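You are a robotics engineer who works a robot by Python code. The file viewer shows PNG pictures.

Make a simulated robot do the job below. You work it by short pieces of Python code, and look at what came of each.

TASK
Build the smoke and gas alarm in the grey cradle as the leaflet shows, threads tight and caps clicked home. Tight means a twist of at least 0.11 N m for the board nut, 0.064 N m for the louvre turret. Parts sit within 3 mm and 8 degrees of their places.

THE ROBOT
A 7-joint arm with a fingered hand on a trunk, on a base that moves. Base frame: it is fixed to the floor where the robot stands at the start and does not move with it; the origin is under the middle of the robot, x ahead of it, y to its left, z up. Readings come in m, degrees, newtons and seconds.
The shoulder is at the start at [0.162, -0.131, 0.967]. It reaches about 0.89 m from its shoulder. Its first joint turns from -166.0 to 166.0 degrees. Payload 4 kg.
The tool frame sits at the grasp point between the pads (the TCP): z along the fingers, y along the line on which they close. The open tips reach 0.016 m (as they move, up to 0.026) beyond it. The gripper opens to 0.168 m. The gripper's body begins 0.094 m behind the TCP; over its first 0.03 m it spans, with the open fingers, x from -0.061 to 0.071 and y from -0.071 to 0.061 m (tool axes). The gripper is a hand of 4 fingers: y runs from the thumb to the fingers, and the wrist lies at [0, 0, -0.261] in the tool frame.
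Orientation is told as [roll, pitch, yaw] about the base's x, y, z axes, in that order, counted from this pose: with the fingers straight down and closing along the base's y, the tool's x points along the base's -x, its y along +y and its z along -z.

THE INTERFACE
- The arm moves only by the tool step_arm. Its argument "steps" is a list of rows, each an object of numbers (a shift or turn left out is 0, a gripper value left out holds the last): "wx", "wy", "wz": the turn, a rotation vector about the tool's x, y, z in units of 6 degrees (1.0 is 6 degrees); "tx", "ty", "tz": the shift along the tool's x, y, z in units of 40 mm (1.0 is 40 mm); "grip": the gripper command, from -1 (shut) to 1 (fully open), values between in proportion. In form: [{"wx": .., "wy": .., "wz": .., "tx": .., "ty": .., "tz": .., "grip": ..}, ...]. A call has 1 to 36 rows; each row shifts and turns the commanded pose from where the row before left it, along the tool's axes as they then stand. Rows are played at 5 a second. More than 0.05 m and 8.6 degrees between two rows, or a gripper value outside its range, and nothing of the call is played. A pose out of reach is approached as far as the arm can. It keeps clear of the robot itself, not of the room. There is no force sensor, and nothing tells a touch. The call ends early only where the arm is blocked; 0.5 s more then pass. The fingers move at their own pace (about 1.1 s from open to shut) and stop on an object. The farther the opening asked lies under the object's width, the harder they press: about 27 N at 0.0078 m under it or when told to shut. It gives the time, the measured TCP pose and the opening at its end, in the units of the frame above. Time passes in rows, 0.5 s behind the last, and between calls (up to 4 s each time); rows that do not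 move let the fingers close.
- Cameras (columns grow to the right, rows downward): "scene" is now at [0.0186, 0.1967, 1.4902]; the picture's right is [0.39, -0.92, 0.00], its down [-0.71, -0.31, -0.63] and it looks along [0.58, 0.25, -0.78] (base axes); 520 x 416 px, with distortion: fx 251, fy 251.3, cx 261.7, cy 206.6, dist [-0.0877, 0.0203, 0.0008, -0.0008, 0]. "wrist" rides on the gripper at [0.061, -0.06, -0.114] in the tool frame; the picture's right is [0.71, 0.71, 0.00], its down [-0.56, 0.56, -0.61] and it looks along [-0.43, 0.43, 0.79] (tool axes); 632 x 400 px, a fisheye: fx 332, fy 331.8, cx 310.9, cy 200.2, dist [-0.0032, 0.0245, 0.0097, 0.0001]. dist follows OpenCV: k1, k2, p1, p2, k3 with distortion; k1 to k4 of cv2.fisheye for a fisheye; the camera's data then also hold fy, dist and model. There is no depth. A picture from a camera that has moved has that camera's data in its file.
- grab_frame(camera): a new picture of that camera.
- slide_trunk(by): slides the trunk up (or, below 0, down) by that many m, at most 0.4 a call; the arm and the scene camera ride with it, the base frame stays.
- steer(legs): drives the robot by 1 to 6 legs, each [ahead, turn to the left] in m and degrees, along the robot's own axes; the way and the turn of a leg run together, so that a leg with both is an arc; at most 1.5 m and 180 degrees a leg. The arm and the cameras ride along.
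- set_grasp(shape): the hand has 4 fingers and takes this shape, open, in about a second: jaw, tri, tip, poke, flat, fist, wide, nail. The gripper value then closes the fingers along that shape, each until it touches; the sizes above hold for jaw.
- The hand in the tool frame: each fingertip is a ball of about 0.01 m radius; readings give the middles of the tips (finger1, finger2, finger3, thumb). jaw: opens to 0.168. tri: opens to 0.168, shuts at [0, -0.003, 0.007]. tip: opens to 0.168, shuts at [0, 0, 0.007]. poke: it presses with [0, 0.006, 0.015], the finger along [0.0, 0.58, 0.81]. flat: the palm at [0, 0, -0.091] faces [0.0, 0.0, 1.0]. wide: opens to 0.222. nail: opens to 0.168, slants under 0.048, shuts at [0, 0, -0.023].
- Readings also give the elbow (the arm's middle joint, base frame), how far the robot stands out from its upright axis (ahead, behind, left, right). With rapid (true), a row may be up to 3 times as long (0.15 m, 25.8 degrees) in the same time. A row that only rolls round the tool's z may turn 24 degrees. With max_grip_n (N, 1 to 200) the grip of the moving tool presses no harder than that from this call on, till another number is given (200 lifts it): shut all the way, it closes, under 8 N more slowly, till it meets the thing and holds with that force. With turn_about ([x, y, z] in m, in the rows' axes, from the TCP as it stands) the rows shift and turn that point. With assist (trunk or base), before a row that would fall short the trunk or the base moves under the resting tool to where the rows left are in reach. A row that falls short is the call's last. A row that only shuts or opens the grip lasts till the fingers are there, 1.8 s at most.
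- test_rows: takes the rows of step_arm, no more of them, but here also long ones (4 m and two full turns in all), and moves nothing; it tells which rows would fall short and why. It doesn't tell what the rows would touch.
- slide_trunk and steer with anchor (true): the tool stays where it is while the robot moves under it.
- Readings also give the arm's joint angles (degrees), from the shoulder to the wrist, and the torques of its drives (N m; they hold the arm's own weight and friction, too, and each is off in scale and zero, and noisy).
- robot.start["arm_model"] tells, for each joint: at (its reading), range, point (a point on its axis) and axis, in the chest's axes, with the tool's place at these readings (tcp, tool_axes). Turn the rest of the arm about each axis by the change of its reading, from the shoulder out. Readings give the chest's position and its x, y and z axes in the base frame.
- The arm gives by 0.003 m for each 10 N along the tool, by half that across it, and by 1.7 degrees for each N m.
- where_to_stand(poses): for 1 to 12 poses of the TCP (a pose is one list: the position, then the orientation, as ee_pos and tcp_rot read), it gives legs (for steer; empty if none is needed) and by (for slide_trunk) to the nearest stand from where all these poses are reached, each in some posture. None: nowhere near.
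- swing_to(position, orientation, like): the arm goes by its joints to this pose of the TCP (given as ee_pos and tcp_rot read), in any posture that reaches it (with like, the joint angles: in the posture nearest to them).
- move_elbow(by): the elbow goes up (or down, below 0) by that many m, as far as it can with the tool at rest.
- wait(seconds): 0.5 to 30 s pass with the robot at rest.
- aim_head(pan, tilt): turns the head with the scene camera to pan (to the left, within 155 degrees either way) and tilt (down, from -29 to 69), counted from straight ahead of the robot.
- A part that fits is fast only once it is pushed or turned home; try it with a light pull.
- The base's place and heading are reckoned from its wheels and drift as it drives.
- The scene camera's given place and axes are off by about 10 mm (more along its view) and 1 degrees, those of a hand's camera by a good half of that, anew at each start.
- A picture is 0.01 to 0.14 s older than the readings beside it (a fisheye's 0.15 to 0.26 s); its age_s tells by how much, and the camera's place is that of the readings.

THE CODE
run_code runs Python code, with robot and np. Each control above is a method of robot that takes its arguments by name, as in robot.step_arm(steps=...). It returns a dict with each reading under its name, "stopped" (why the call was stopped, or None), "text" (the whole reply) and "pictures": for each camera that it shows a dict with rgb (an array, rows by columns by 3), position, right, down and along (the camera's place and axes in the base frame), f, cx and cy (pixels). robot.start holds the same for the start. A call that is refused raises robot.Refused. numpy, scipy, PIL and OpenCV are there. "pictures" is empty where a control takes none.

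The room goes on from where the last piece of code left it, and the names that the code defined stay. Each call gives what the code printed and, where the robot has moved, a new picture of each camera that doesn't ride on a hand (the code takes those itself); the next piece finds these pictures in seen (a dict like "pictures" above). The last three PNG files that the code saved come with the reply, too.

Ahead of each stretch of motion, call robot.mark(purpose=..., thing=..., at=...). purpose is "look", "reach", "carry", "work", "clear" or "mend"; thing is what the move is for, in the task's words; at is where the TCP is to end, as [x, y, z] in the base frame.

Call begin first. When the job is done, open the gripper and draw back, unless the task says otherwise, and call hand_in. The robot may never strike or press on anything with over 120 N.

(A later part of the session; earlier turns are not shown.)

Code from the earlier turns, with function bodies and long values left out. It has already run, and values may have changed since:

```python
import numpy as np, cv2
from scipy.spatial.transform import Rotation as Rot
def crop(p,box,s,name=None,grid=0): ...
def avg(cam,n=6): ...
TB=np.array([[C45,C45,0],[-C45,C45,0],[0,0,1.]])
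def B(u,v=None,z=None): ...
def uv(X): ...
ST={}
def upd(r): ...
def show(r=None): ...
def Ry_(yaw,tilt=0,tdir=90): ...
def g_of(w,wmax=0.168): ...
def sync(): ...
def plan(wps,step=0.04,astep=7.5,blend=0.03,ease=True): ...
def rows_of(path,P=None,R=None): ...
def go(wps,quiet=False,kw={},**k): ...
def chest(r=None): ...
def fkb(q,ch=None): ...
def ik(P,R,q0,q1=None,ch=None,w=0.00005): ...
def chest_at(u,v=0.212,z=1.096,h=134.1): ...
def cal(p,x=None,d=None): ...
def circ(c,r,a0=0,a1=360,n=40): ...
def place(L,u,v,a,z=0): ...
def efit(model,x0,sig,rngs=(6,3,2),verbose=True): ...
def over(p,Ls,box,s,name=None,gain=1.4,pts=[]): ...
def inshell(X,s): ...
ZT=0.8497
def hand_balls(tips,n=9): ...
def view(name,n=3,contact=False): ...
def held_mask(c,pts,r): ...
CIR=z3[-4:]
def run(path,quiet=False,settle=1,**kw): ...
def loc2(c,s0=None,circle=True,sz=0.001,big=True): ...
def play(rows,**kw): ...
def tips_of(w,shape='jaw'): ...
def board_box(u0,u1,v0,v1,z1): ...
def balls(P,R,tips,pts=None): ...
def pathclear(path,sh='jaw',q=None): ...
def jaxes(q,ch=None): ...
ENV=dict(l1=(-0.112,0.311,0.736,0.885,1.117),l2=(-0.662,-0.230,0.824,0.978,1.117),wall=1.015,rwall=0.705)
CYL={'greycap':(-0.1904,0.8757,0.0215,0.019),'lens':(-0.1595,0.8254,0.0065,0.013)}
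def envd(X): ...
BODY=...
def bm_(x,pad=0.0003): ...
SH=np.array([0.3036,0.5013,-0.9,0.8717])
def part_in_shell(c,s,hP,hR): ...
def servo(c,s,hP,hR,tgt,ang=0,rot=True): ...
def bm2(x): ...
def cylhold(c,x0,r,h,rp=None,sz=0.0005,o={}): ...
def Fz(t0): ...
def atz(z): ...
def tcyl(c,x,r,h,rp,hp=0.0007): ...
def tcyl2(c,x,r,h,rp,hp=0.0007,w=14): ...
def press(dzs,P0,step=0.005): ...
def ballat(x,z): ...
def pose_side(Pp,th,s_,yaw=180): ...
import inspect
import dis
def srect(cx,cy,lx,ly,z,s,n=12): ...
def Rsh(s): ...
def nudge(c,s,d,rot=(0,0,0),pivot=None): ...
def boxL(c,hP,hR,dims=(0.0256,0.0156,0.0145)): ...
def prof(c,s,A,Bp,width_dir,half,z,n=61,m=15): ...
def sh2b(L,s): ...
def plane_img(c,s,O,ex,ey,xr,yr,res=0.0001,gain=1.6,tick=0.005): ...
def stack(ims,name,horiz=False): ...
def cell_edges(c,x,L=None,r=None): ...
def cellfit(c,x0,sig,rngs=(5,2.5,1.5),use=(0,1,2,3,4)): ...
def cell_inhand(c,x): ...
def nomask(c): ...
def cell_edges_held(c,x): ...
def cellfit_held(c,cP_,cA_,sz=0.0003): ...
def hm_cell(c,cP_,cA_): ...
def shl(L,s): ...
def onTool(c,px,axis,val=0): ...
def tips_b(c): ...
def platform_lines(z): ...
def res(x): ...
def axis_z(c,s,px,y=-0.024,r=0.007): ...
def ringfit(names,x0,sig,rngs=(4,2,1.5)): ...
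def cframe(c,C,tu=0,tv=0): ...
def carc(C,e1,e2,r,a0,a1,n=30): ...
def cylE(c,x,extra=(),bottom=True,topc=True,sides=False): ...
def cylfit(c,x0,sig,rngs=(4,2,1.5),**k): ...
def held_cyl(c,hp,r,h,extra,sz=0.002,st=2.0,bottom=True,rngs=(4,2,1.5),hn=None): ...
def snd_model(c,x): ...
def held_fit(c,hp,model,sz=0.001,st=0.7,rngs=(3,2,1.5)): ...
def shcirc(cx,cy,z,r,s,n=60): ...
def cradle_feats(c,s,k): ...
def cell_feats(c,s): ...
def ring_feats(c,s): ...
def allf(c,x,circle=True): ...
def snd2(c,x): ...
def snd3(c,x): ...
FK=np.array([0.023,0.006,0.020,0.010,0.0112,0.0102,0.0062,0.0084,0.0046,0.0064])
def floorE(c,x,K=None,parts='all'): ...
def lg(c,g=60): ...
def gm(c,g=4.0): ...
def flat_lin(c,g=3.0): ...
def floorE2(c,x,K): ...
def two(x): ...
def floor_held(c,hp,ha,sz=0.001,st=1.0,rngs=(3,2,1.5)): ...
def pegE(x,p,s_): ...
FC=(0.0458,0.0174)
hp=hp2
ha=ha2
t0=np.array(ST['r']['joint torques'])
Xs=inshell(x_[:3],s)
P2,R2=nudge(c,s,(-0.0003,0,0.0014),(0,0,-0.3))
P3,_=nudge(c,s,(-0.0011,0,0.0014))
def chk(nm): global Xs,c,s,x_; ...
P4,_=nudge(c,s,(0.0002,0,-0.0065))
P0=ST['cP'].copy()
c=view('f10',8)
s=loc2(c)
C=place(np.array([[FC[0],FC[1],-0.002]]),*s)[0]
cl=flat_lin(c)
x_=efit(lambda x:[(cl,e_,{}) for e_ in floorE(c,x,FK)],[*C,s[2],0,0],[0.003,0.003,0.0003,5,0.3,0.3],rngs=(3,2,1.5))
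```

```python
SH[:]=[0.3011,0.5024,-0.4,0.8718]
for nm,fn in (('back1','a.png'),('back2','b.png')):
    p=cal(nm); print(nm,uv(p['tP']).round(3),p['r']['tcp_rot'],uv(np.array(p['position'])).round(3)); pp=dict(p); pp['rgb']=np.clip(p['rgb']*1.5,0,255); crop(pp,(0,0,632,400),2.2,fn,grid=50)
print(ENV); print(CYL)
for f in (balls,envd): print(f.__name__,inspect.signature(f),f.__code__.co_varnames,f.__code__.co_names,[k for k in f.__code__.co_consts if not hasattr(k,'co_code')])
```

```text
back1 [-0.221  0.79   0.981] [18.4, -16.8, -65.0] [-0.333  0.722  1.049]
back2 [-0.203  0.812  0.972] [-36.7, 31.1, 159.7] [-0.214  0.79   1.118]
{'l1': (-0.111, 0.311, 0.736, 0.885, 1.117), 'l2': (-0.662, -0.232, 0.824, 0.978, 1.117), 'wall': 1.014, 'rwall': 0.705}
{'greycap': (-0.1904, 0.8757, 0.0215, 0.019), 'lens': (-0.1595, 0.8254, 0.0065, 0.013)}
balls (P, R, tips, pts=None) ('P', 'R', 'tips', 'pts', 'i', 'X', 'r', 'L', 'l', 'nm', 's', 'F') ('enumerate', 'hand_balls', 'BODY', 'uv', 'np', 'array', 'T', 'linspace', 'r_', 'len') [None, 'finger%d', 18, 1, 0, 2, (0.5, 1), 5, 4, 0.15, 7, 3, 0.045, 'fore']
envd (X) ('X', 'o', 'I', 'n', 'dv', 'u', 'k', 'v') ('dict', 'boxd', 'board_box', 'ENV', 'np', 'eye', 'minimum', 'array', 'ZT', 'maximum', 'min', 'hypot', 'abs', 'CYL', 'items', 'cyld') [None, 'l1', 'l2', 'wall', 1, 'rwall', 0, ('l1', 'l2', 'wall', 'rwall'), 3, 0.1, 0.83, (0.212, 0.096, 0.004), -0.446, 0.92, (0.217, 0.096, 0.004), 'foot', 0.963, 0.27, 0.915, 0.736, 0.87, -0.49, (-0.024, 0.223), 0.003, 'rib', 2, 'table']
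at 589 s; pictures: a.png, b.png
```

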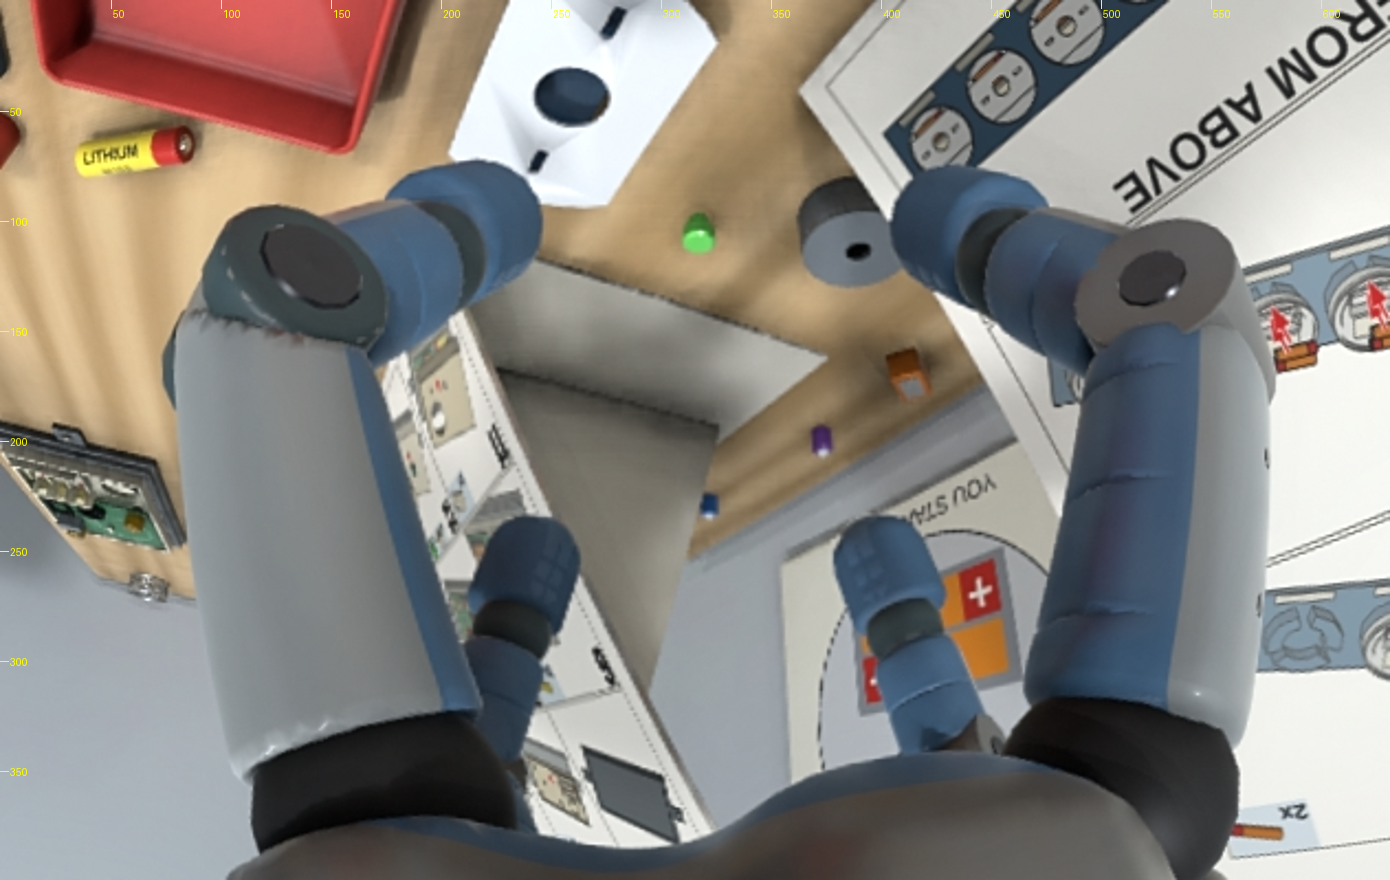

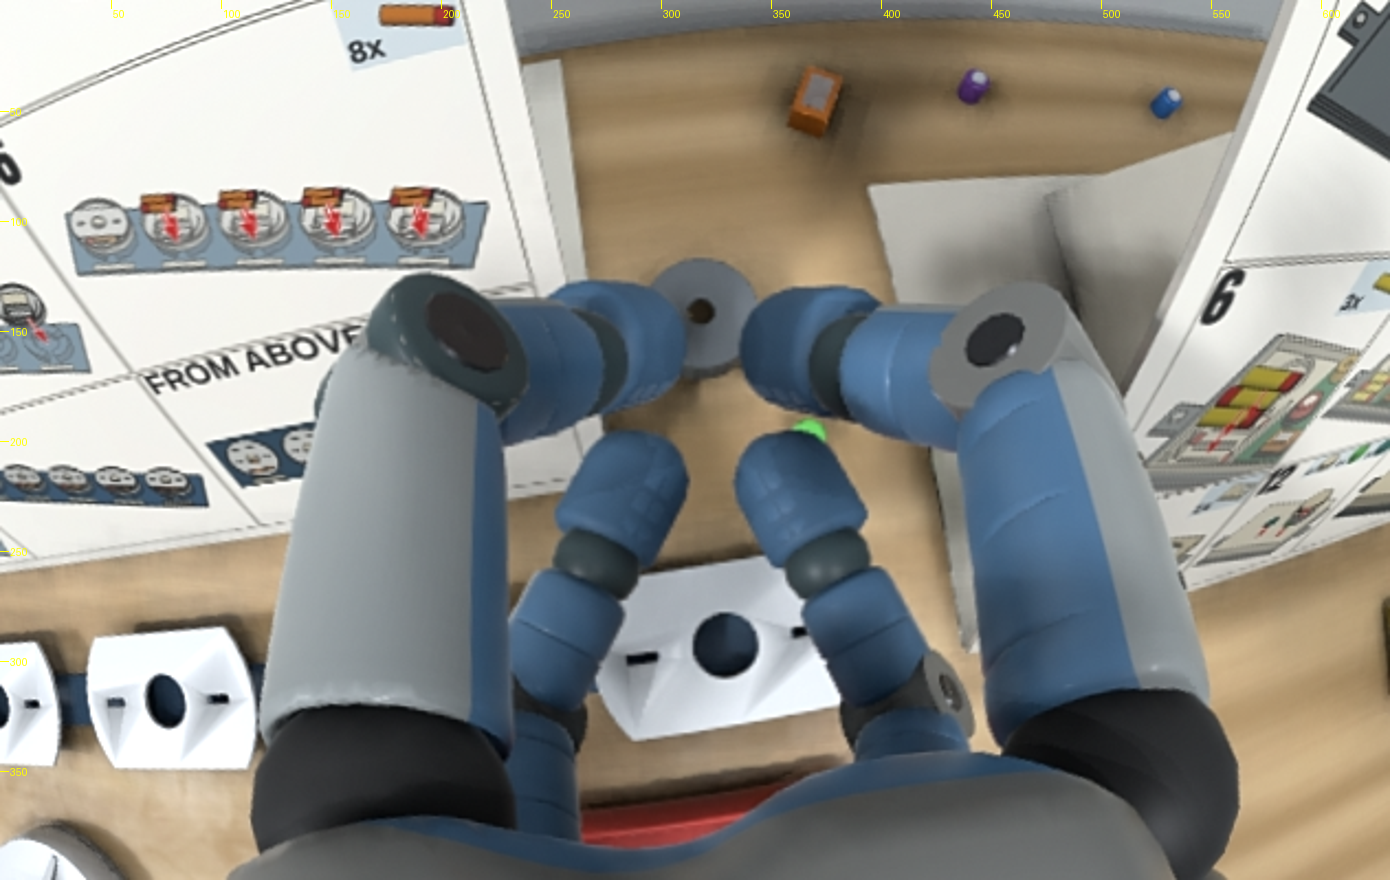

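```python
print(BODY)
hb=hand_balls(tips_of(0.03)); print(len(hb)); print([ (np.round(a,4).tolist(),round(b,4)) for a,b in hb[:18]] if not isinstance(hb,tuple) else hb)
dis.dis(chest_at); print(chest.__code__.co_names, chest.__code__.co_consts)
print(fkb(ST['r']['joint angles']))
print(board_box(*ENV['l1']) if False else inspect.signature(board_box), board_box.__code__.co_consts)
sc=avg('scene',4); crop(sc,(200,50,400,230),6,'a.png')
```

```text
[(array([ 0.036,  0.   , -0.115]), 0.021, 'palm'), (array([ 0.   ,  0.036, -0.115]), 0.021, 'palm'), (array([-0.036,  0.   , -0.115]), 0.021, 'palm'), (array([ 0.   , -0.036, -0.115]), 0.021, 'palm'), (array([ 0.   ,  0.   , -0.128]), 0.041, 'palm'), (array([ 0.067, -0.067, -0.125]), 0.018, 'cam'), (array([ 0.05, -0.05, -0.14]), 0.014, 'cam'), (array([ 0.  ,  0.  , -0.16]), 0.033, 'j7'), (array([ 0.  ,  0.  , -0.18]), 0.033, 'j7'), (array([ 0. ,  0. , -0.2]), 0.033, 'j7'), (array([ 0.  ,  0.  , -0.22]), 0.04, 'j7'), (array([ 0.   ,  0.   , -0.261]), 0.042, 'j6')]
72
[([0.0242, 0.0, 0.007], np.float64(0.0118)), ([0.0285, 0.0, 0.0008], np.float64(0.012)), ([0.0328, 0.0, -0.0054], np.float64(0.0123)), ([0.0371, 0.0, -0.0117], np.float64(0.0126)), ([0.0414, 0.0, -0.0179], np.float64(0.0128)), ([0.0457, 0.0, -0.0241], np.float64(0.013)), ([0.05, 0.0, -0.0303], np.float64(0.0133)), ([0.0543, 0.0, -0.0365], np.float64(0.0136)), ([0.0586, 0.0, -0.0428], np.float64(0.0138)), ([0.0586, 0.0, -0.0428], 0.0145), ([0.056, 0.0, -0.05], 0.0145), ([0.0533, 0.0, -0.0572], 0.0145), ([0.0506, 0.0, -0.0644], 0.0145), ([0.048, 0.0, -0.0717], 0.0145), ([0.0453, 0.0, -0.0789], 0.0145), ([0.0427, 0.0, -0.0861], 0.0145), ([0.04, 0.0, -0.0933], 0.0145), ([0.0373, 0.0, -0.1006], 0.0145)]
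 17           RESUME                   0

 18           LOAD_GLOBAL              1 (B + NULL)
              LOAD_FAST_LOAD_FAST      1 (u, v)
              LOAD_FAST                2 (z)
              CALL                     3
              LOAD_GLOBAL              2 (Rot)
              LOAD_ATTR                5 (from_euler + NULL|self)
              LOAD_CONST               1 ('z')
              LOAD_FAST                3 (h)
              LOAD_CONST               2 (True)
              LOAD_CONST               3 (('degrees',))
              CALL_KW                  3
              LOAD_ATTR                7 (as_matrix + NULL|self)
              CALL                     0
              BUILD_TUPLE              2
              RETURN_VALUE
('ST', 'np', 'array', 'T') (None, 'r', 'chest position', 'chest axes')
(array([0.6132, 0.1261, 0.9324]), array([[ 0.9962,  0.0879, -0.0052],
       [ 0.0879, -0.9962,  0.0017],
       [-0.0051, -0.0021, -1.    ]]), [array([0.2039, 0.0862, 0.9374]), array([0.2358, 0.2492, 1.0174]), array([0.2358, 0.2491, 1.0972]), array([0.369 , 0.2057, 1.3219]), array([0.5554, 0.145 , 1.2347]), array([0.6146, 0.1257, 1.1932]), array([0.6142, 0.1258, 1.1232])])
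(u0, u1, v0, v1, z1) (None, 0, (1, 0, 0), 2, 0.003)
at 589 s; pictures: a.png
```

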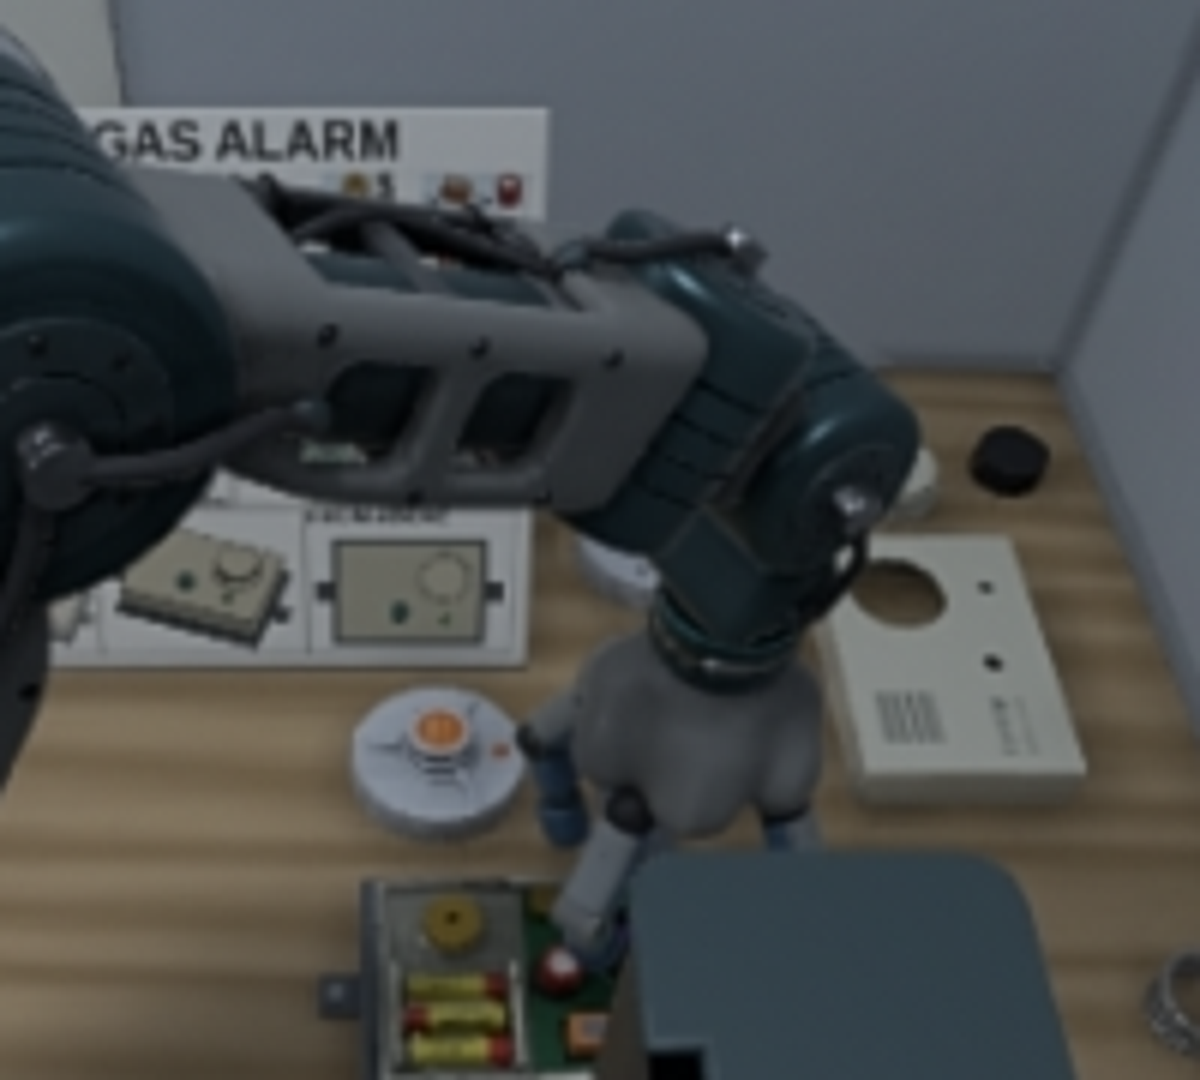

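```python
def armpts(q,ch):
    P,R,pts=fkb(q,ch); ax=jaxes(q,ch); ax=ax[-1] if isinstance(ax,tuple) else ax
    a5=np.array(ax[4]); a4=np.array(ax[3]); a6=np.array(ax[5]); fw=np.cross(a5,a4); fw*=np.sign(fw@(pts[4]-pts[3]))
    X=[];nm=[]
    for sg in (1,-1):
        for a in np.linspace(0,2*np.pi,12,endpoint=False):
            X.append(pts[4]+sg*0.040*a5+0.036*(np.cos(a)*fw+np.sin(a)*a4)); nm.append('J5')
    d=pts[3]-pts[4]
    for t in np.linspace(0.1,0.9,17):
        for k in (-1,0,1):
            for sg in (1,-1,0): X.append(pts[4]+d*t+sg*(0.040+0.012*t)*a5+k*(0.036+0.01*t)*a4); nm.append('fore')
    e=np.cross(a6,R[:,2])
    for sg in (1,-1):
        for a in np.linspace(0,2*np.pi,12,endpoint=False):
            X.append(pts[5]+sg*0.042*a6+0.034*(np.cos(a)*R[:,2]+np.sin(a)*e)); nm.append('J6')
    for t in (0.3,0.6):
        l=pts[5]-pts[4]; l/=np.linalg.norm(l); sd=np.cross(a5,l)
        for a in np.linspace(0,2*np.pi,8,endpoint=False): X.append(pts[4]+(pts[5]-pts[4])*t+0.036*(np.cos(a)*a5+np.sin(a)*sd)); nm.append('L56')
    return P,R,np.array(X),nm
print(jaxes(ST['r']['joint angles']))
HB={}
def handpts(P,R,w):
    k=round(w,3)
    if k not in HB:
        hb=hand_balls(tips_of(w)); X=[a for a,b in hb]+[a for a,b,n_ in BODY if n_!='j6']; r=[b for a,b in hb]+[b for a,b,n_ in BODY if n_!='j6']
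        HB[k]=(np.array(X),np.array(r),['fing']*len(hb)+[n_ for a,b,n_ in BODY if n_!='j6'])
    X,r,nm=HB[k]; return P+X@R.T,r,nm
def allclear(q,ch,w,skip=('table','foot','greycap','lens')):
    P,R,XA,nA=armpts(q,ch); XH,rH,nH=handpts(P,R,w)
    X=np.vstack([XA,XH])@TB; r=np.r_[np.zeros(len(XA)),rH]; nm=nA+nH; o={}
    for k,v in envd(X).items():
        if k in skip: continue
        d=v-r; i=np.argmin(d); o[k]=(round(float(d[i])*1000,1),nm[i])
    return o
def stance(Ju,Jv,hb,z=1.104):
    return chest_at(Ju-0.06*np.cos(np.radians(hb)),Jv-0.06*np.sin(np.radians(hb)),z,hb-45)
PUR=np.array([-0.046,0.970]); BLU=np.array([0.068,0.961])
for Jv in (0.29,0.34,0.38,0.425):
    ch=stance(0.07,Jv,110)
    for nm,X in (('blue',BLU),('purple',PUR)):
        for q1 in (None,-20,0,20):
            P=B(X[0],0.955,0.868); R=Ry_(270)
            o=ik(P,R,[0,10,40,70,0,60,0],q1=q1,ch=ch); q=o[0]
            if o[1]<0.001: print(Jv,nm,np.round(q),{k:v for k,v in allclear(q,ch,0.02).items() if v[0]<40})
```

```text
[array([-0.0003,  0.0001, -1.    ]), array([-0.0003,  0.0001, -1.    ]), array([ 0.3099,  0.9508, -0.    ]), array([ 0.3099,  0.9508, -0.    ]), array([-0.5264,  0.1716, -0.8328]), array([ 0.31  ,  0.9508, -0.    ]), array([-0.0052,  0.0017, -1.    ])]
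0.29 blue [ 6. 18. 54. 63. -0. 63. 41.] {'l1': (1.4, 'J5'), 'wall': (5.4, 'fing'), 'rib': (38.3, 'fing')}
0.29 blue [-20.  51.  71.  31.   0.  78.  34.] {'l1': (-0.2, 'J5'), 'wall': (5.4, 'fing'), 'rib': (37.0, 'fore')}
0.29 blue [ 0. 26. 56. 59. -0. 64. 39.] {'l1': (-0.5, 'J5'), 'wall': (5.4, 'fing'), 'rib': (38.3, 'fing')}
0.29 blue [20. -0. 53. 66. -0. 61. 45.] {'l1': (3.9, 'J5'), 'wall': (5.4, 'fing'), 'rib': (38.3, 'fing')}
0.29 purple [-1. 15. 57. 59. -0. 65. 51.] {'l1': (-0.8, 'J5'), 'wall': (5.4, 'fing'), 'rib': (7.6, 'fing')}
0.29 purple [-20.  39.  66.  42.   0.  73.  46.] {'l1': (4.4, 'J5'), 'wall': (5.4, 'fing'), 'rib': (7.6, 'fing')}
0.29 purple [-0. 13. 56. 59. -0. 65. 52.] {'l1': (-0.7, 'J5'), 'wall': (5.4, 'fing'), 'rib': (7.6, 'fing')}
0.29 purple [ 20. -13.  56.  59.  -0.  65.  58.] {'l1': (0.4, 'J5'), 'wall': (5.4, 'fing'), 'rib': (7.6, 'fing')}
0.34 blue [ 1. 25. 44. 82. -0. 54. 39.] {'l1': (9.6, 'J5'), 'wall': (5.4, 'fing'), 'rib': (38.3, 'fing')}
0.34 blue [-20.  52.  53.  66.  -0.  61.  33.] {'l1': (2.9, 'J5'), 'wall': (5.4, 'fing'), 'rib': (38.3, 'fing')}
0.34 blue [ 0. 27. 44. 81. -0. 54. 38.] {'l1': (9.3, 'J5'), 'wall': (5.4, 'fing'), 'rib': (38.3, 'fing')}
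0.34 blue [20. -0. 42. 86. -0. 52. 45.] {'l1': (11.9, 'J5'), 'wall': (5.4, 'fing'), 'rib': (38.3, 'fing')}
0.34 purple [-6. 21. 45. 79. -0. 55. 50.] {'l1': (9.0, 'J5'), 'wall': (5.4, 'fing'), 'rib': (7.6, 'fing')}
0.34 purple [-20.  39.  50.  71.  -0.  59.  46.] {'l1': (6.0, 'J5'), 'wall': (5.4, 'fing'), 'rib': (7.6, 'fing')}
0.34 purple [-0. 13. 44. 81. -0. 54. 52.] {'l1': (9.2, 'J5'), 'wall': (5.4, 'fing'), 'rib': (7.6, 'fing')}
0.34 purple [ 20. -14.  45.  81.  -0.  55.  59.] {'l1': (8.5, 'J5'), 'wall': (5.4, 'fing'), 'rib': (7.6, 'fing')}
0.38 blue [-1. 29. 37. 95. -0. 48. 37.] {'l1': (13.9, 'J5'), 'wall': (5.4, 'fing'), 'rib': (38.3, 'fing')}
0.38 blue [-20.  53.  44.  82.  -0.  54.  32.] {'l1': (9.0, 'J5'), 'wall': (5.4, 'fing'), 'rib': (38.3, 'fing')}
0.38 blue [-0. 27. 37. 95. -0. 48. 38.] {'l1': (14.2, 'J5'), 'wall': (5.4, 'fing'), 'rib': (38.3, 'fing')}
0.38 blue [ 20.  -0.  34. 100.  -0.  46.  45.] {'l1': (16.2, 'J5'), 'wall': (5.4, 'fing'), 'rib': (38.3, 'fing')}
0.38 purple [-9. 24. 38. 92. -0. 49. 50.] {'l1': (13.3, 'J5'), 'wall': (5.4, 'fing'), 'rib': (7.6, 'fing')}
0.38 purple [-20.  39.  41.  87.  -0.  52.  46.] {'l1': (11.9, 'J5'), 'wall': (5.4, 'fing'), 'rib': (7.6, 'fing')}
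0.38 purple [-0. 12. 37. 95. -0. 48. 53.] {'l1': (14.0, 'J5'), 'wall': (5.4, 'fing'), 'rib': (7.6, 'fing')}
0.38 purple [ 20. -16.  37.  94.  -0.  49.  61.] {'l1': (13.4, 'J5'), 'wall': (5.4, 'fing'), 'rib': (7.6, 'fing')}
0.425 blue [ -4.  34.  30. 107.  -0.  43.  35.] {'l1': (18.7, 'J5'), 'wall': (5.4, 'fing'), 'rib': (38.3, 'fing')}
0.425 blue [-20.  55.  35.  97.  -0.  47.  30.] {'l1': (14.6, 'J5'), 'wall': (5.4, 'fing'), 'rib': (38.3, 'fing')}
0.425 blue [ -0.  28.  29. 109.  -0.  42.  37.] {'l1': (19.4, 'J5'), 'wall': (5.4, 'fing'), 'rib': (38.3, 'fing')}
0.425 blue [ 20.  -0.  27. 113.  -0.  41.  45.] {'l1': (20.4, 'J5'), 'wall': (5.4, 'fing'), 'rib': (38.3, 'fing')}
0.425 purple [-12.  28.  31. 105.  -0.  44.  49.] {'l1': (18.0, 'J5'), 'wall': (5.4, 'fing'), 'rib': (7.6, 'fing')}
0.425 purple [-20.  39.  33. 101.  -0.  45.  46.] {'l1': (16.8, 'J5'), 'wall': (5.4, 'fing'), 'rib': (7.6, 'fing')}
0.425 purple [ -0.  11.  29. 108.  -0.  42.  54.] {'l1': (19.3, 'J5'), 'wall': (5.4, 'fing'), 'rib': (7.6, 'fing')}
0.425 purple [ 20. -18.  30. 108.  -0.  43.  63.] {'l1': (18.6, 'J5'), 'wall': (5.4, 'fing'), 'rib': (7.6, 'fing')}
at 589 s; pictures: none, as the robot has not moved
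```

```python
def pose_lp(Pp,th,ph,s_):
    """lower-pair pinch, camera on top; fingers lean th deg from straight down toward bench direction ph"""
    R=Ry_(ph+90,th,ph)           # camera azimuth = ph
    off_=np.array([-s_*0.7071,s_*0.7071,0.006])
    return B(*Pp)-R@off_,R
P,R=pose_lp([0.068,0.961,ZT+0.012],45,10,0.0133); print(uv(P),uv(R[:,2]),uv(P+R@np.array([0.061,-0.06,-0.114])))
def bestq(P,R,ch,w,q1s):
    out=[]
    for q1 in q1s:
        o=ik(P,R,[q1 or 0,10,55,50,-30,60,-100],q1=q1,ch=ch)
        if o[1]<0.0008 and o[2]<0.3:
            cl=allclear(o[0],ch,w); k=min(cl,key=lambda k:cl[k][0]); out.append((cl[k][0],k,cl[k][1],np.round(o[0]).astype(int).tolist()))
    return out
import time; t_=time.time()
for name,X in (('blue',BLU),('purple',PUR)):
  for (Ju,Jv) in ((-0.30,0.285),(-0.2,0.285),(-0.1,0.285)):
    ch=stance(Ju,Jv,90); res_=[]
    for th in (25,35,45,55,62):
        for ph in (0,10,20,30,40):
            P,R=pose_lp([X[0],X[1],ZT+0.012],th,ph,0.0133)
            for o in bestq(P,R,ch,0.03,[None]): res_.append((o,th,ph))
    res_.sort(key=lambda a:-a[0][0]); print(name,Ju,Jv,res_[:3])
print(time.time()-t_)
```

```text
[0.0731 0.9619 0.8753] [ 0.6964  0.1228 -0.7071] [0.0534 0.9577 1.0165]
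blue -0.3 0.285 []
blue -0.2 0.285 [((-27.1, 'rib', 'palm', [14, -18, 59, 93, 53, -7, -172]), 62, 30)]
blue -0.1 0.285 [((-15.4, 'rib', 'palm', [0, -12, 61, 79, 58, 16, -172]), 55, 20), ((-18.9, 'rib', 'palm', [-2, -8, 54, 94, 50, 3, -172]), 55, 30), ((-19.0, 'rib', 'palm', [-9, -2, 66, 77, 62, 10, -171]), 62, 20)]
purple -0.3 0.285 [((-13.3, 'l2', 'j7', [20, -28, 61, 88, 55, -2, -172]), 62, 30)]
purple -0.2 0.285 [((8.9, 'wall', 'fing', [-2, -9, 56, 102, 53, -12, -169]), 62, 40), ((-2.1, 'l2', 'J6', [1, -13, 56, 90, 52, 6, -172]), 55, 30), ((-13.4, 'l2', 'j7', [-7, -5, 61, 90, 57, 0, -169]), 62, 30)]
purple -0.1 0.285 [((-2.1, 'wall', 'fing', [-14, -7, 59, 84, 56, 13, -170]), 55, 30), ((-13.4, 'l2', 'j7', [-16, -7, 64, 82, 63, 10, -168]), 62, 30)]
32.612756967544556
at 589 s; pictures: none, as the robot has not moved
```

```python
def bestq(P,R,ch,w,q1s,q0=None):
    out=[]
    for q1 in q1s:
        o=ik(P,R,q0 if q0 is not None else [q1 or 0,0,58,70,50,25,150],q1=q1,ch=ch)
        if o[1]<0.0008 and o[2]<0.3:
            cl=allclear(o[0],ch,w); k=min(cl,key=lambda k:cl[k][0]); out.append((cl[k][0],k,cl[k][1],np.round(o[0]).astype(int).tolist()))
    return out
t_=time.time()
for name,X in (('blue',BLU),('purple',PUR)):
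  for (Ju,Jv) in ((-0.2,0.285),(-0.1,0.285),(-0.15,0.21)):
    ch=stance(Ju,Jv,90); res_=[]
    for th in (35,45,55,62,70):
        for ph in (-5,5,12,20,30):
            P,R=pose_lp([X[0],X[1],ZT+0.012],th,ph,0.0133)
            for o in bestq(P,R,ch,0.03,[None]): res_.append((o,th,ph))
    res_.sort(key=lambda a:-a[0][0]); print(name,Ju,Jv,len(res_)); [print('    ',r_) for r_ in res_[:4]]
print(time.time()-t_)
```

```text
blue -0.2 0.285 18
     ((-2.1, 'wall', 'fing', [-1, 0, 80, 40, 68, 28, 169]), 55, 5)
     ((-2.3, 'rib', 'palm', [-19, 25, 72, 55, 55, 17, 172]), 55, 12)
     ((-2.9, 'wall', 'fing', [-10, 18, 65, 60, 48, 26, 172]), 45, 12)
     ((-3.2, 'wall', 'fing', [1, 1, 73, 46, 59, 35, 170]), 45, 5)
blue -0.1 0.285 17
     ((-2.3, 'rib', 'palm', [-31, 29, 76, 49, 62, 23, 172]), 55, 12)
     ((-2.9, 'wall', 'fing', [-28, 29, 69, 53, 53, 31, 172]), 45, 12)
     ((-3.2, 'wall', 'fing', [-11, 6, 74, 44, 65, 39, 172]), 45, 5)
     ((-4.0, 'rib', 'palm', [-33, 37, 62, 65, 44, 22, 172]), 45, 20)
blue -0.15 0.21 5
     ((-4.1, 'rib', 'j7', [1, 0, 66, 58, 41, 23, 166]), 45, 30)
     ((-5.8, 'wall', 'fing', [4, 0, 68, 46, 37, 38, 161]), 35, 30)
     ((-18.9, 'rib', 'palm', [-2, 0, 68, 63, 47, 10, 171]), 55, 30)
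     ((-27.1, 'rib', 'palm', [-11, 11, 72, 62, 50, 2, 172]), 62, 30)
purple -0.2 0.285 16
     ((-2.1, 'wall', 'fing', [-41, 45, 63, 74, 43, 4, 172]), 55, 30)
     ((-5.4, 'l2', 'j7', [-13, -1, 96, 23, 82, 19, 166]), 70, 12)
     ((-8.5, 'wall', 'fing', [-27, 31, 55, 80, 37, 13, 172]), 45, 30)
     ((-10.9, 'wall', 'fing', [-32, 34, 64, 62, 46, 24, 172]), 45, 20)
purple -0.1 0.285 12
     ((-2.1, 'wall', 'fing', [-54, 48, 69, 61, 50, 13, 172]), 55, 30)
     ((-8.5, 'wall', 'fing', [-46, 42, 61, 67, 43, 21, 172]), 45, 30)
     ((-10.9, 'wall', 'fing', [-41, 33, 69, 52, 54, 32, 172]), 45, 20)
     ((-11.9, 'wall', 'fing', [-21, 6, 75, 43, 67, 40, 172]), 45, 12)
purple -0.15 0.21 5
     ((-2.1, 'wall', 'fing', [-9, -4, 74, 51, 56, 19, 171]), 55, 30)
     ((-8.5, 'wall', 'fing', [-7, -3, 71, 49, 50, 30, 167]), 45, 30)
     ((-13.4, 'l2', 'j7', [-13, -1, 78, 49, 61, 13, 172]), 62, 30)
     ((-14.8, 'wall', 'fing', [-5, -2, 73, 37, 47, 44, 161]), 35, 30)
40.77026653289795
at 589 s; pictures: none, as the robot has not moved
```

```python
def cur_base():
    r=ST['r']; b=r['robot x, y, heading']; return np.array([b[0],b[1],0]),b[2]
DOCK_H=108-45; DOCK_P=B(0.0905,0.3686,0)
def from_dock(P,R):
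    b,h=cur_base(); M=Rot.from_euler('z',h-DOCK_H,degrees=True).as_matrix(); return b+M@(P-DOCK_P),M@R
def rows_between(PRs,P=None,R=None):
    P=ST['cP'] if P is None else P; R=ST['cR'] if R is None else R; rows=[]
    for P2,R2 in PRs:
        t=R.T@(P2-P)/0.04; w=np.degrees(Rot.from_matrix(R.T@R2).as_rotvec())/6
        rows.append(dict(tx=float(t[0]),ty=float(t[1]),tz=float(t[2]),wx=float(w[0]),wy=float(w[1]),wz=float(w[2]))); P,R=P2,R2
    return rows
def tdock(name,seq):
    PR=[from_dock(B(*p),R_) for p,R_ in seq]
    print(name,'->',robot.test_rows(steps=rows_between(PR))['text'].split('\nfingertips')[0][:300])
pre=[((0.33,0.62,1.05),Ry_(200)),((-0.02,0.74,1.17),Ry_(270))]
b,h=cur_base(); print(uv(from_dock(B(-0.02,0.74,1.17),Ry_(270))[0]))
def tdock2(name,seq):
    PR=[(ST['cP']+np.array([0,0,0.05]),ST['cR']),(B(0.05,0.55,1.1),Ry_(260))]+[from_dock(B(*p),R_) for p,R_ in [((-0.02,0.74,1.17),Ry_(270))]+seq]
    print(name,'->',robot.test_rows(steps=rows_between(PR))['text'].split('\nfingertips')[0][:300])
tdock2('purple',[((-0.046,0.95,1.16),Ry_(270)),((-0.046,0.956,0.87),Ry_(270))])
tdock2('socket',[((0.25,0.65,1.05),Ry_(320)),((0.352,0.524,0.895),Ry_(360))])
tdock2('greycap place',[((0.25,0.65,1.05),Ry_(230)),((0.249,0.535,0.89),Ry_(180))])
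tdock2('greycap pick',[((-0.15,0.75,1.0),Ry_(270)),((-0.185,0.87,0.875),Ry_(270,10,90))])
for tl in (0,5,8,11): tdock2('blackcap %d'%tl,[((0.35,0.65,1.05),Ry_(230)),((0.64,0.895,0.875),Ry_(180,tl,40))])
tdock2('mesh',[((0.35,0.65,1.05),Ry_(230)),((0.645,0.48,0.87),Ry_(225))])
tdock2('cover',[((0.35,0.65,1.05),Ry_(230)),((0.55,0.72,0.88),Ry_(225)),((0.30,0.5,0.91),Ry_(135))])
tdock2('button',[((0.35,0.65,1.05),Ry_(230)),((0.345,0.955,0.87),Ry_(180)),((0.35,0.65,1.0),Ry_(180)),((0.31,0.465,0.93),Ry_(180))])
```

```text
[-0.2433  0.2184  1.17  ]
purple -> every row is in reach
socket -> every row is in reach
greycap place -> every row is in reach
greycap pick -> every row is in reach
blackcap 0 -> would fall short: row 5 (row 5: the arm can't take that pose from this posture; short by 0.02 m and 2.0 degrees; no clear posture reaches the last pose from here; it does with the base 0.1 m ahead and 0.0 to the left; it does with the tool turned by [13.0, 7.0, 0.0] degrees about the base axes; with
blackcap 5 -> every row is in reach
blackcap 8 -> every row is in reach
blackcap 11 -> every row is in reach
mesh -> every row is in reach
cover -> every row is in reach
button -> every row is in reach
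at 589 s; pictures: scene
```

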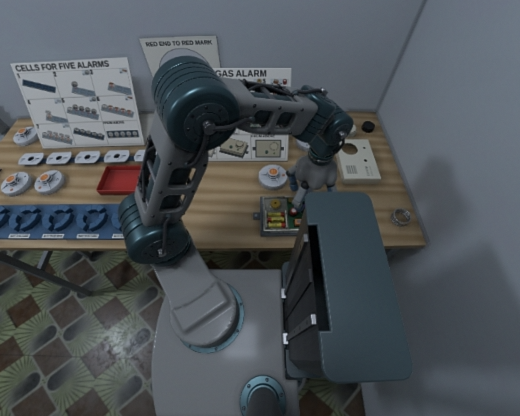

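```python
robot.mark(purpose="reach",thing="purple part",at=[float(a) for a in B(-0.046,0.957,0.869)])
path=plan([dict(P=B(0.30,0.55,1.0),R=Ry_(195)),dict(P=B(0.007,0.735,1.165),R=Ry_(270),g=g_of(0.034))])
print(robot.test_rows(steps=rows_of(path))['text'][:40]); pathclear(path)
run(path,settle=0)
r=robot.steer(legs=[[0,-71.3]],anchor=True); upd(r); sync(); show()
r=robot.slide_trunk(by=ST['r']['trunk travel left (down, up)'][1]); upd(r); sync(); show()
r=robot.aim_head(pan=-25,tilt=62); upd(r)
print(ST['r']['text'])
```

```text
every row is in reach
fingertips at the 
15 rows {'l1': (120.0, 'finger1', 14), 'l2': (277.9, 'finger1', 14), 'wall': (222.1, 'finger1', 14), 'rwall': (296.9, 'finger2', 0), 'foot': (183.2, 'finger1', 1), 'rib': (124.3, 'finger1', 14), 'table': (73.9, 'finger1', 0), 'greycap': (337.1, 'finger1', 14), 'lens': (323.1, 'finger1', 14)} q end [ 48.  45.  23.  54.  -0. 103.  41.] 0.0
t 592.3 uvz [0.0076 0.7355 1.1639] rot [-0.2, -0.3, -90.1] w 0.0334 jaw stop None
  q [54.8, 36.8, 19.8, 58.5, -0.6, 102.1, 43.1] tq [0.01, -0.14, -13.31, -4.94, 0.11, -0.05, -0.07] chestz 1.0969 base [0.1439 0.204 ] 134.3
  err uvz mm [ 0.6  0.5 -1.1] deg [-0.35 -0.07 -0.1 ]
t 603.0 uvz [0.0052 0.7358 1.1634] rot [-0.1, -0.1, -90.0] w 0.0337 jaw stop None
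  q [-4.1, 11.9, 2.0, 81.8, 1.0, 96.3, 54.2] tq [-0.12, -0.16, -9.88, -5.31, 0.1, -0.05, 0.01] chestz 1.0969 base [0.1427 0.2068] 63.1
t 603.7 uvz [0.0047 0.737  1.1717] rot [-0.2, -0.1, -90.0] w 0.0337 jaw stop None
  q [-4.1, 11.8, 2.0, 82.0, 1.1, 96.2, 54.2] tq [0.19, -0.28, -9.54, -5.19, 0.11, -0.07, -0.02] chestz 1.1066 base [0.1427 0.2068] 63.1
time_s: 605.5
ee_pos: [0.5246, 0.5179, 1.1717]
tcp_rot: [-0.1, -0.1, -90.0]
grip_width: 0.0337
shape: jaw
fingertips: [[0.0265, -0.0008, 0.007], [0.0002, 0.026, 0.0068], [-0.0256, 0.0002, 0.0071], [-0.0004, -0.0273, 0.0076]]
joint angles: [-4.1, 11.8, 2.0, 81.9, 1.1, 96.2, 54.2]
joint torques: [0.1, -0.12, -9.52, -5.7, 0.04, 0.01, 0.04]
elbow: [0.3632, 0.286, 1.3679]
trunk travel left (down, up): [-0.59, 0.0]
robot x, y, heading: [0.2471, 0.0453, 63.1]
stands out: [0.619, 0.255, 0.267, 0.267]
chest position: [0.2448, 0.0442, 1.1062]
chest axes: [[0.4557, 0.8901, 0.0], [-0.8901, 0.4557, -0.0001], [0.0, 0.0001, 1.0]]
head pan, tilt: [-25.0, 62.0]
at 605 s; pictures: scene
```

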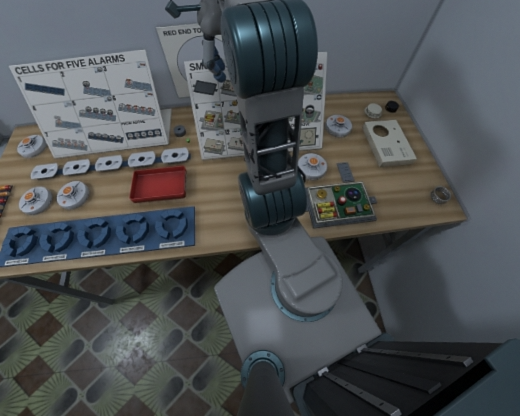

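```python
c=view('d1',5); crop(c,(0,0,632,400),2,'a.png')
s=loc2(c,SH); 
sc=avg('scene',5)
i1=plane_img(sc,[0,0,0,0],(0,0,1.1066-0.165),(1,0,0),(0,1,0),(-0.2,0.4),(0.05,0.62),res=0.001,gain=1.4,tick=0.05)
i2=plane_img(sc,[0,0,0,0],(0,0,ZT+0.005),(1,0,0),(0,1,0),(-0.25,0.45),(0.05,0.62),res=0.001,gain=1.4,tick=0.05)
stack([i1,i2],'b.png',True)
```

```text
numpy/_core/fromnumeric.py:3860: RuntimeWarning: Mean of empty slice.
  return _methods._mean(a, axis=axis, dtype=dtype,
numpy/_core/_methods.py:144: RuntimeWarning: invalid value encountered in scalar divide
  ret = ret.dtype.type(ret / rcount)
<string>:37: RuntimeWarning: Mean of empty slice.
fit [ 0.3011  0.5024 -0.4     0.8718] n 0 med nan inl nan
at 605 s; pictures: a.png, b.png
```

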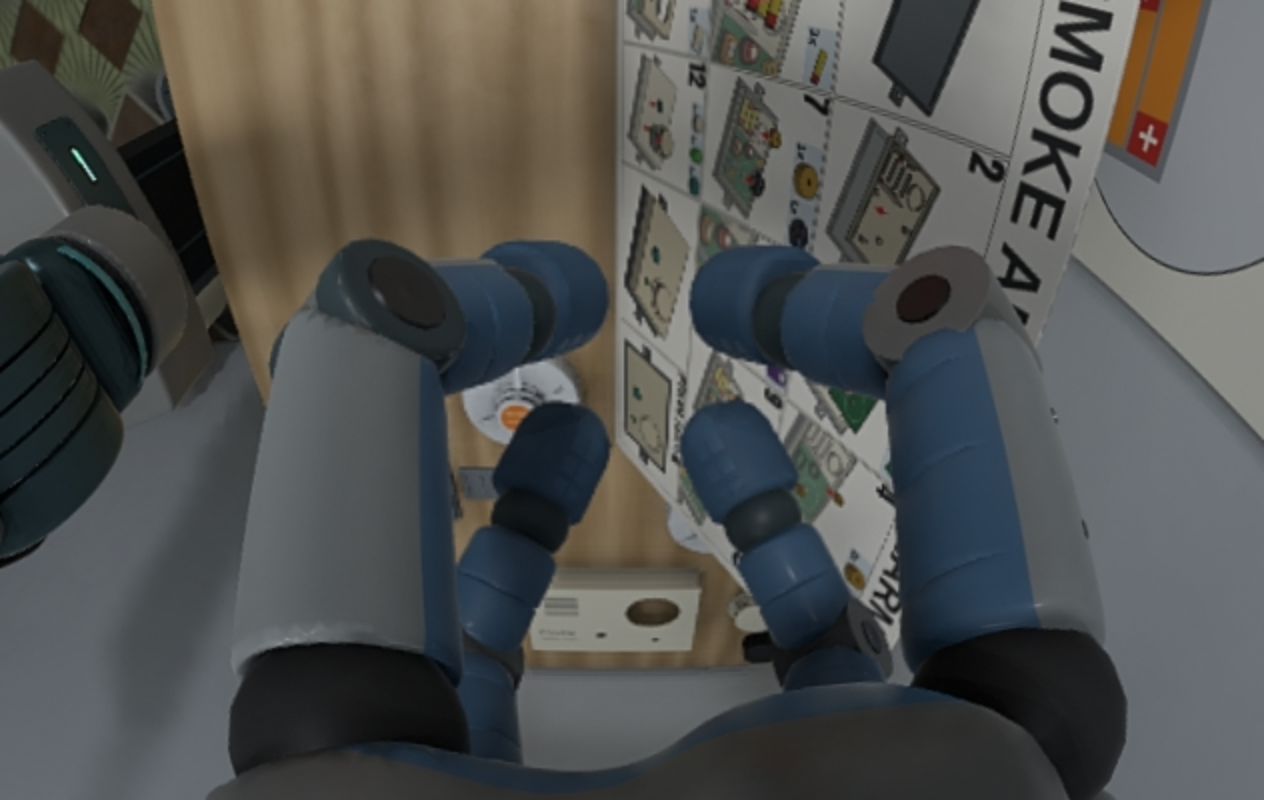

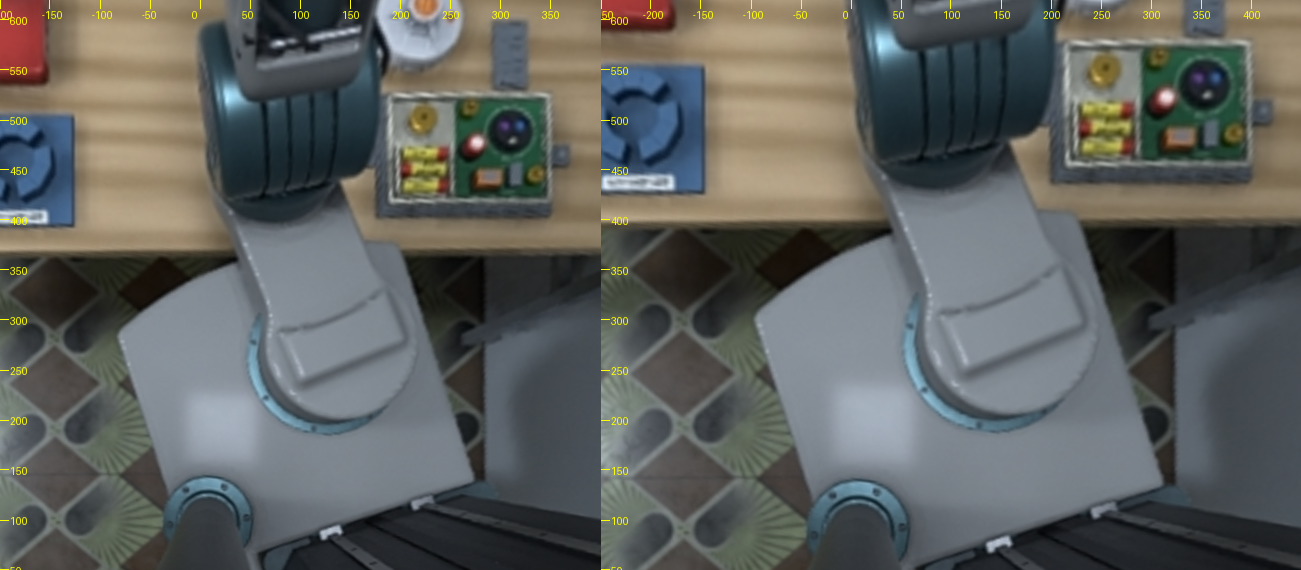

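```python
import inspect
from PIL import Image
ps=avg('scene',4)
print(type(ps), ps.keys() if hasattr(ps,'keys') else '')
crop(ps,(0,0,520,416),2,'s.png')
cw=view('w0',2)
print(cw.keys())
crop(cw,(0,0,632,400),2,'w.png')
```

```text
<class 'dict'> dict_keys(['position', 'right', 'down', 'along', 'f', 'cx', 'cy', 'fy', 'dist', 'model', 'age_s', 'rgb'])
dict_keys(['position', 'right', 'down', 'along', 'f', 'cx', 'cy', 'fy', 'dist', 'model', 'age_s', 'rgb', 'P', 'R', 'tips', 'r', 'cP', 'cR', 'contact', 'mask', 'tP', 'tR'])
at 605 s; pictures: s.png, w.png
```

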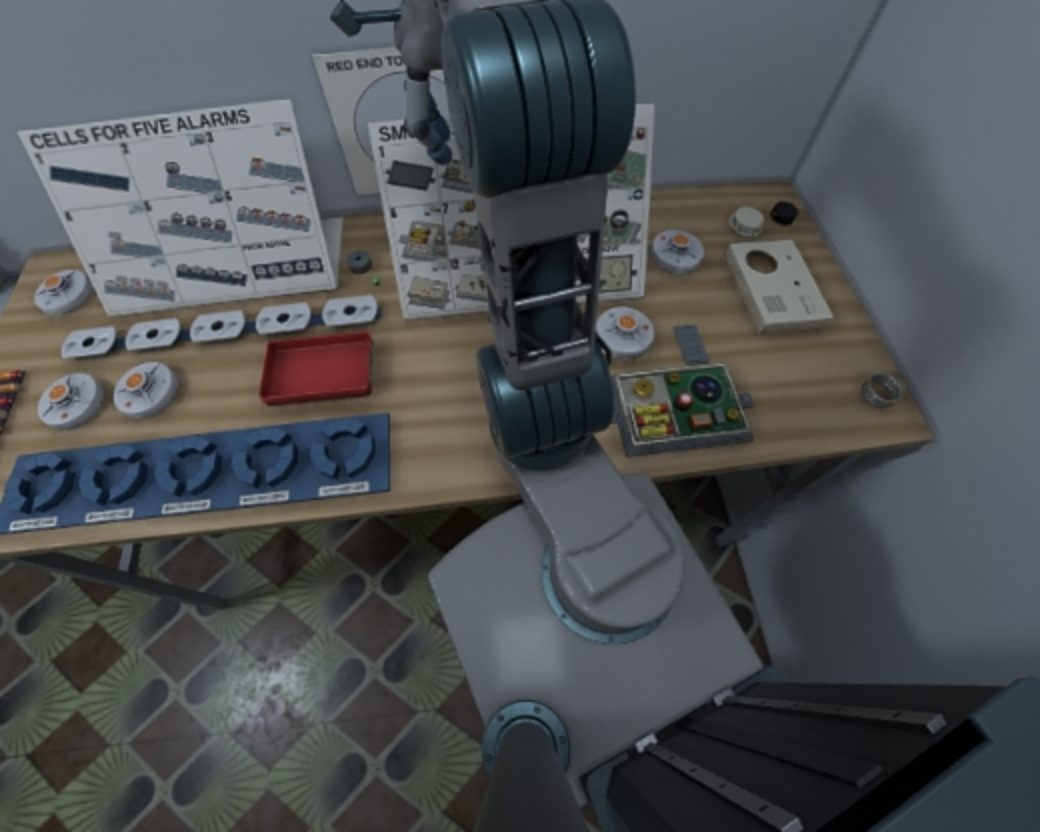

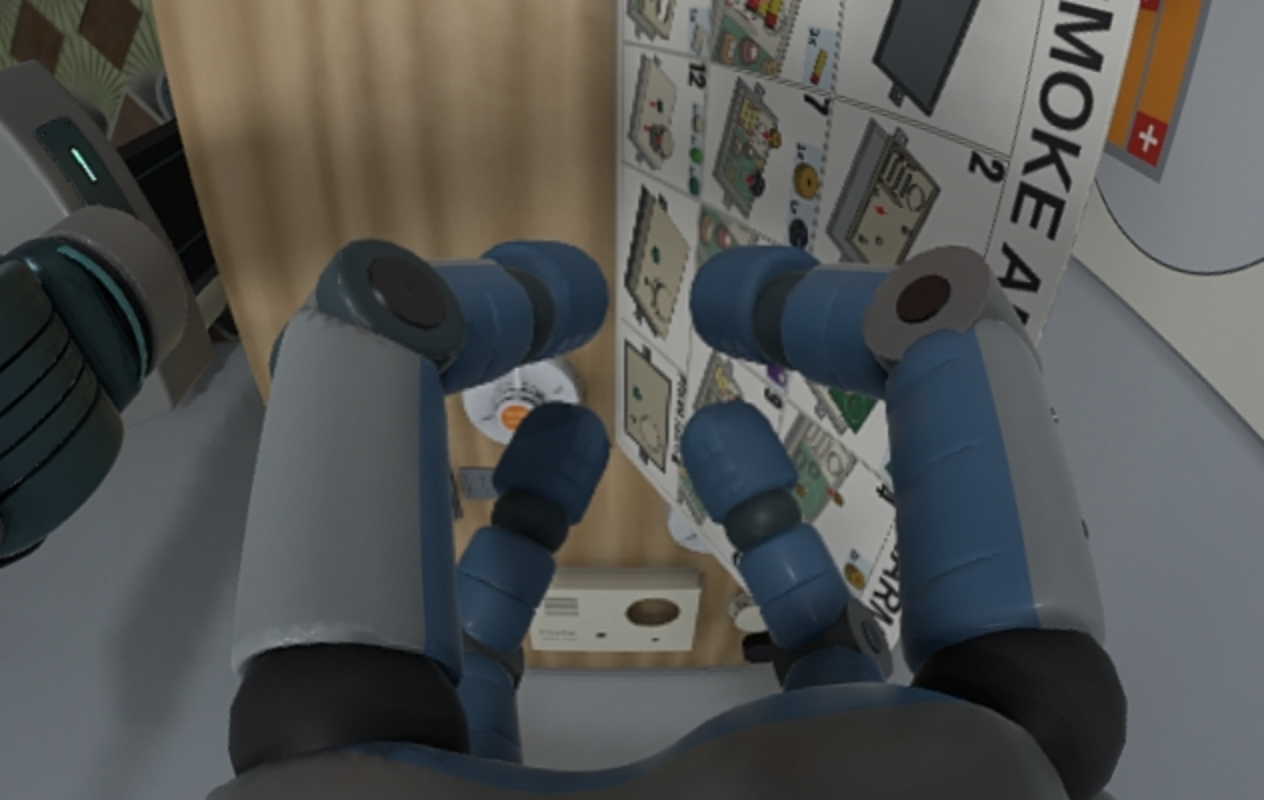

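```python
robot.mark(purpose="reach",thing="purple part",at=list(map(float,B(-0.047,0.90,1.172))))
r=robot.steer(legs=[[0.17,0]])
upd(r); sync(); show()
print(r['text'][:600])
print(r['robot x, y, heading'], r['chest position'])
ps=avg('scene',4)
crop(ps,(0,0,520,416),2,'s.png')
cw=view('d0',2)
crop(cw,(0,0,632,400),2,'w.png')
```

```text
t 607.0 uvz [-0.0462  0.8934  1.1731] rot [-0.1, -0.1, -90.0] w 0.0337 jaw stop None
  q [-4.1, 11.8, 2.0, 81.8, 1.1, 96.3, 54.2] tq [0.27, -0.17, -9.18, -5.33, 0.11, -0.09, -0.05] chestz 1.1056 base [0.0956 0.3659] 62.7
time_s: 607.0
ee_pos: [0.599, 0.6644, 1.1731]
tcp_rot: [-0.1, -0.1, -90.0]
grip_width: 0.0337
shape: jaw
fingertips: [[0.0265, -0.0008, 0.007], [0.0002, 0.026, 0.0068], [-0.0256, 0.0002, 0.0071], [-0.0004, -0.0273, 0.0076]]
joint angles: [-4.1, 11.8, 2.0, 81.8, 1.1, 96.3, 54.2]
joint torques: [0.27, -0.17, -9.18, -5.33, 0.11, -0.09, -0.05]
elbow: [0.4367, 0.4326, 1.3675]
trunk travel left (down, up): [-0.59, 0.0]
robot x, y, heading: [0.3263, 0.1911, 62.7]
stands out: [0.619, 0.263, 0.267, 0.267]
chest position: [0.3223, 0.193, 1.1056]
chest axes: [[0.4555, 0.8902, 0.0006], [-0.8902, 0.4555, -
[0.3263, 0.1911, 62.7] [0.3223, 0.193, 1.1056]
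at 607 s; pictures: scene, s.png, w.png
```

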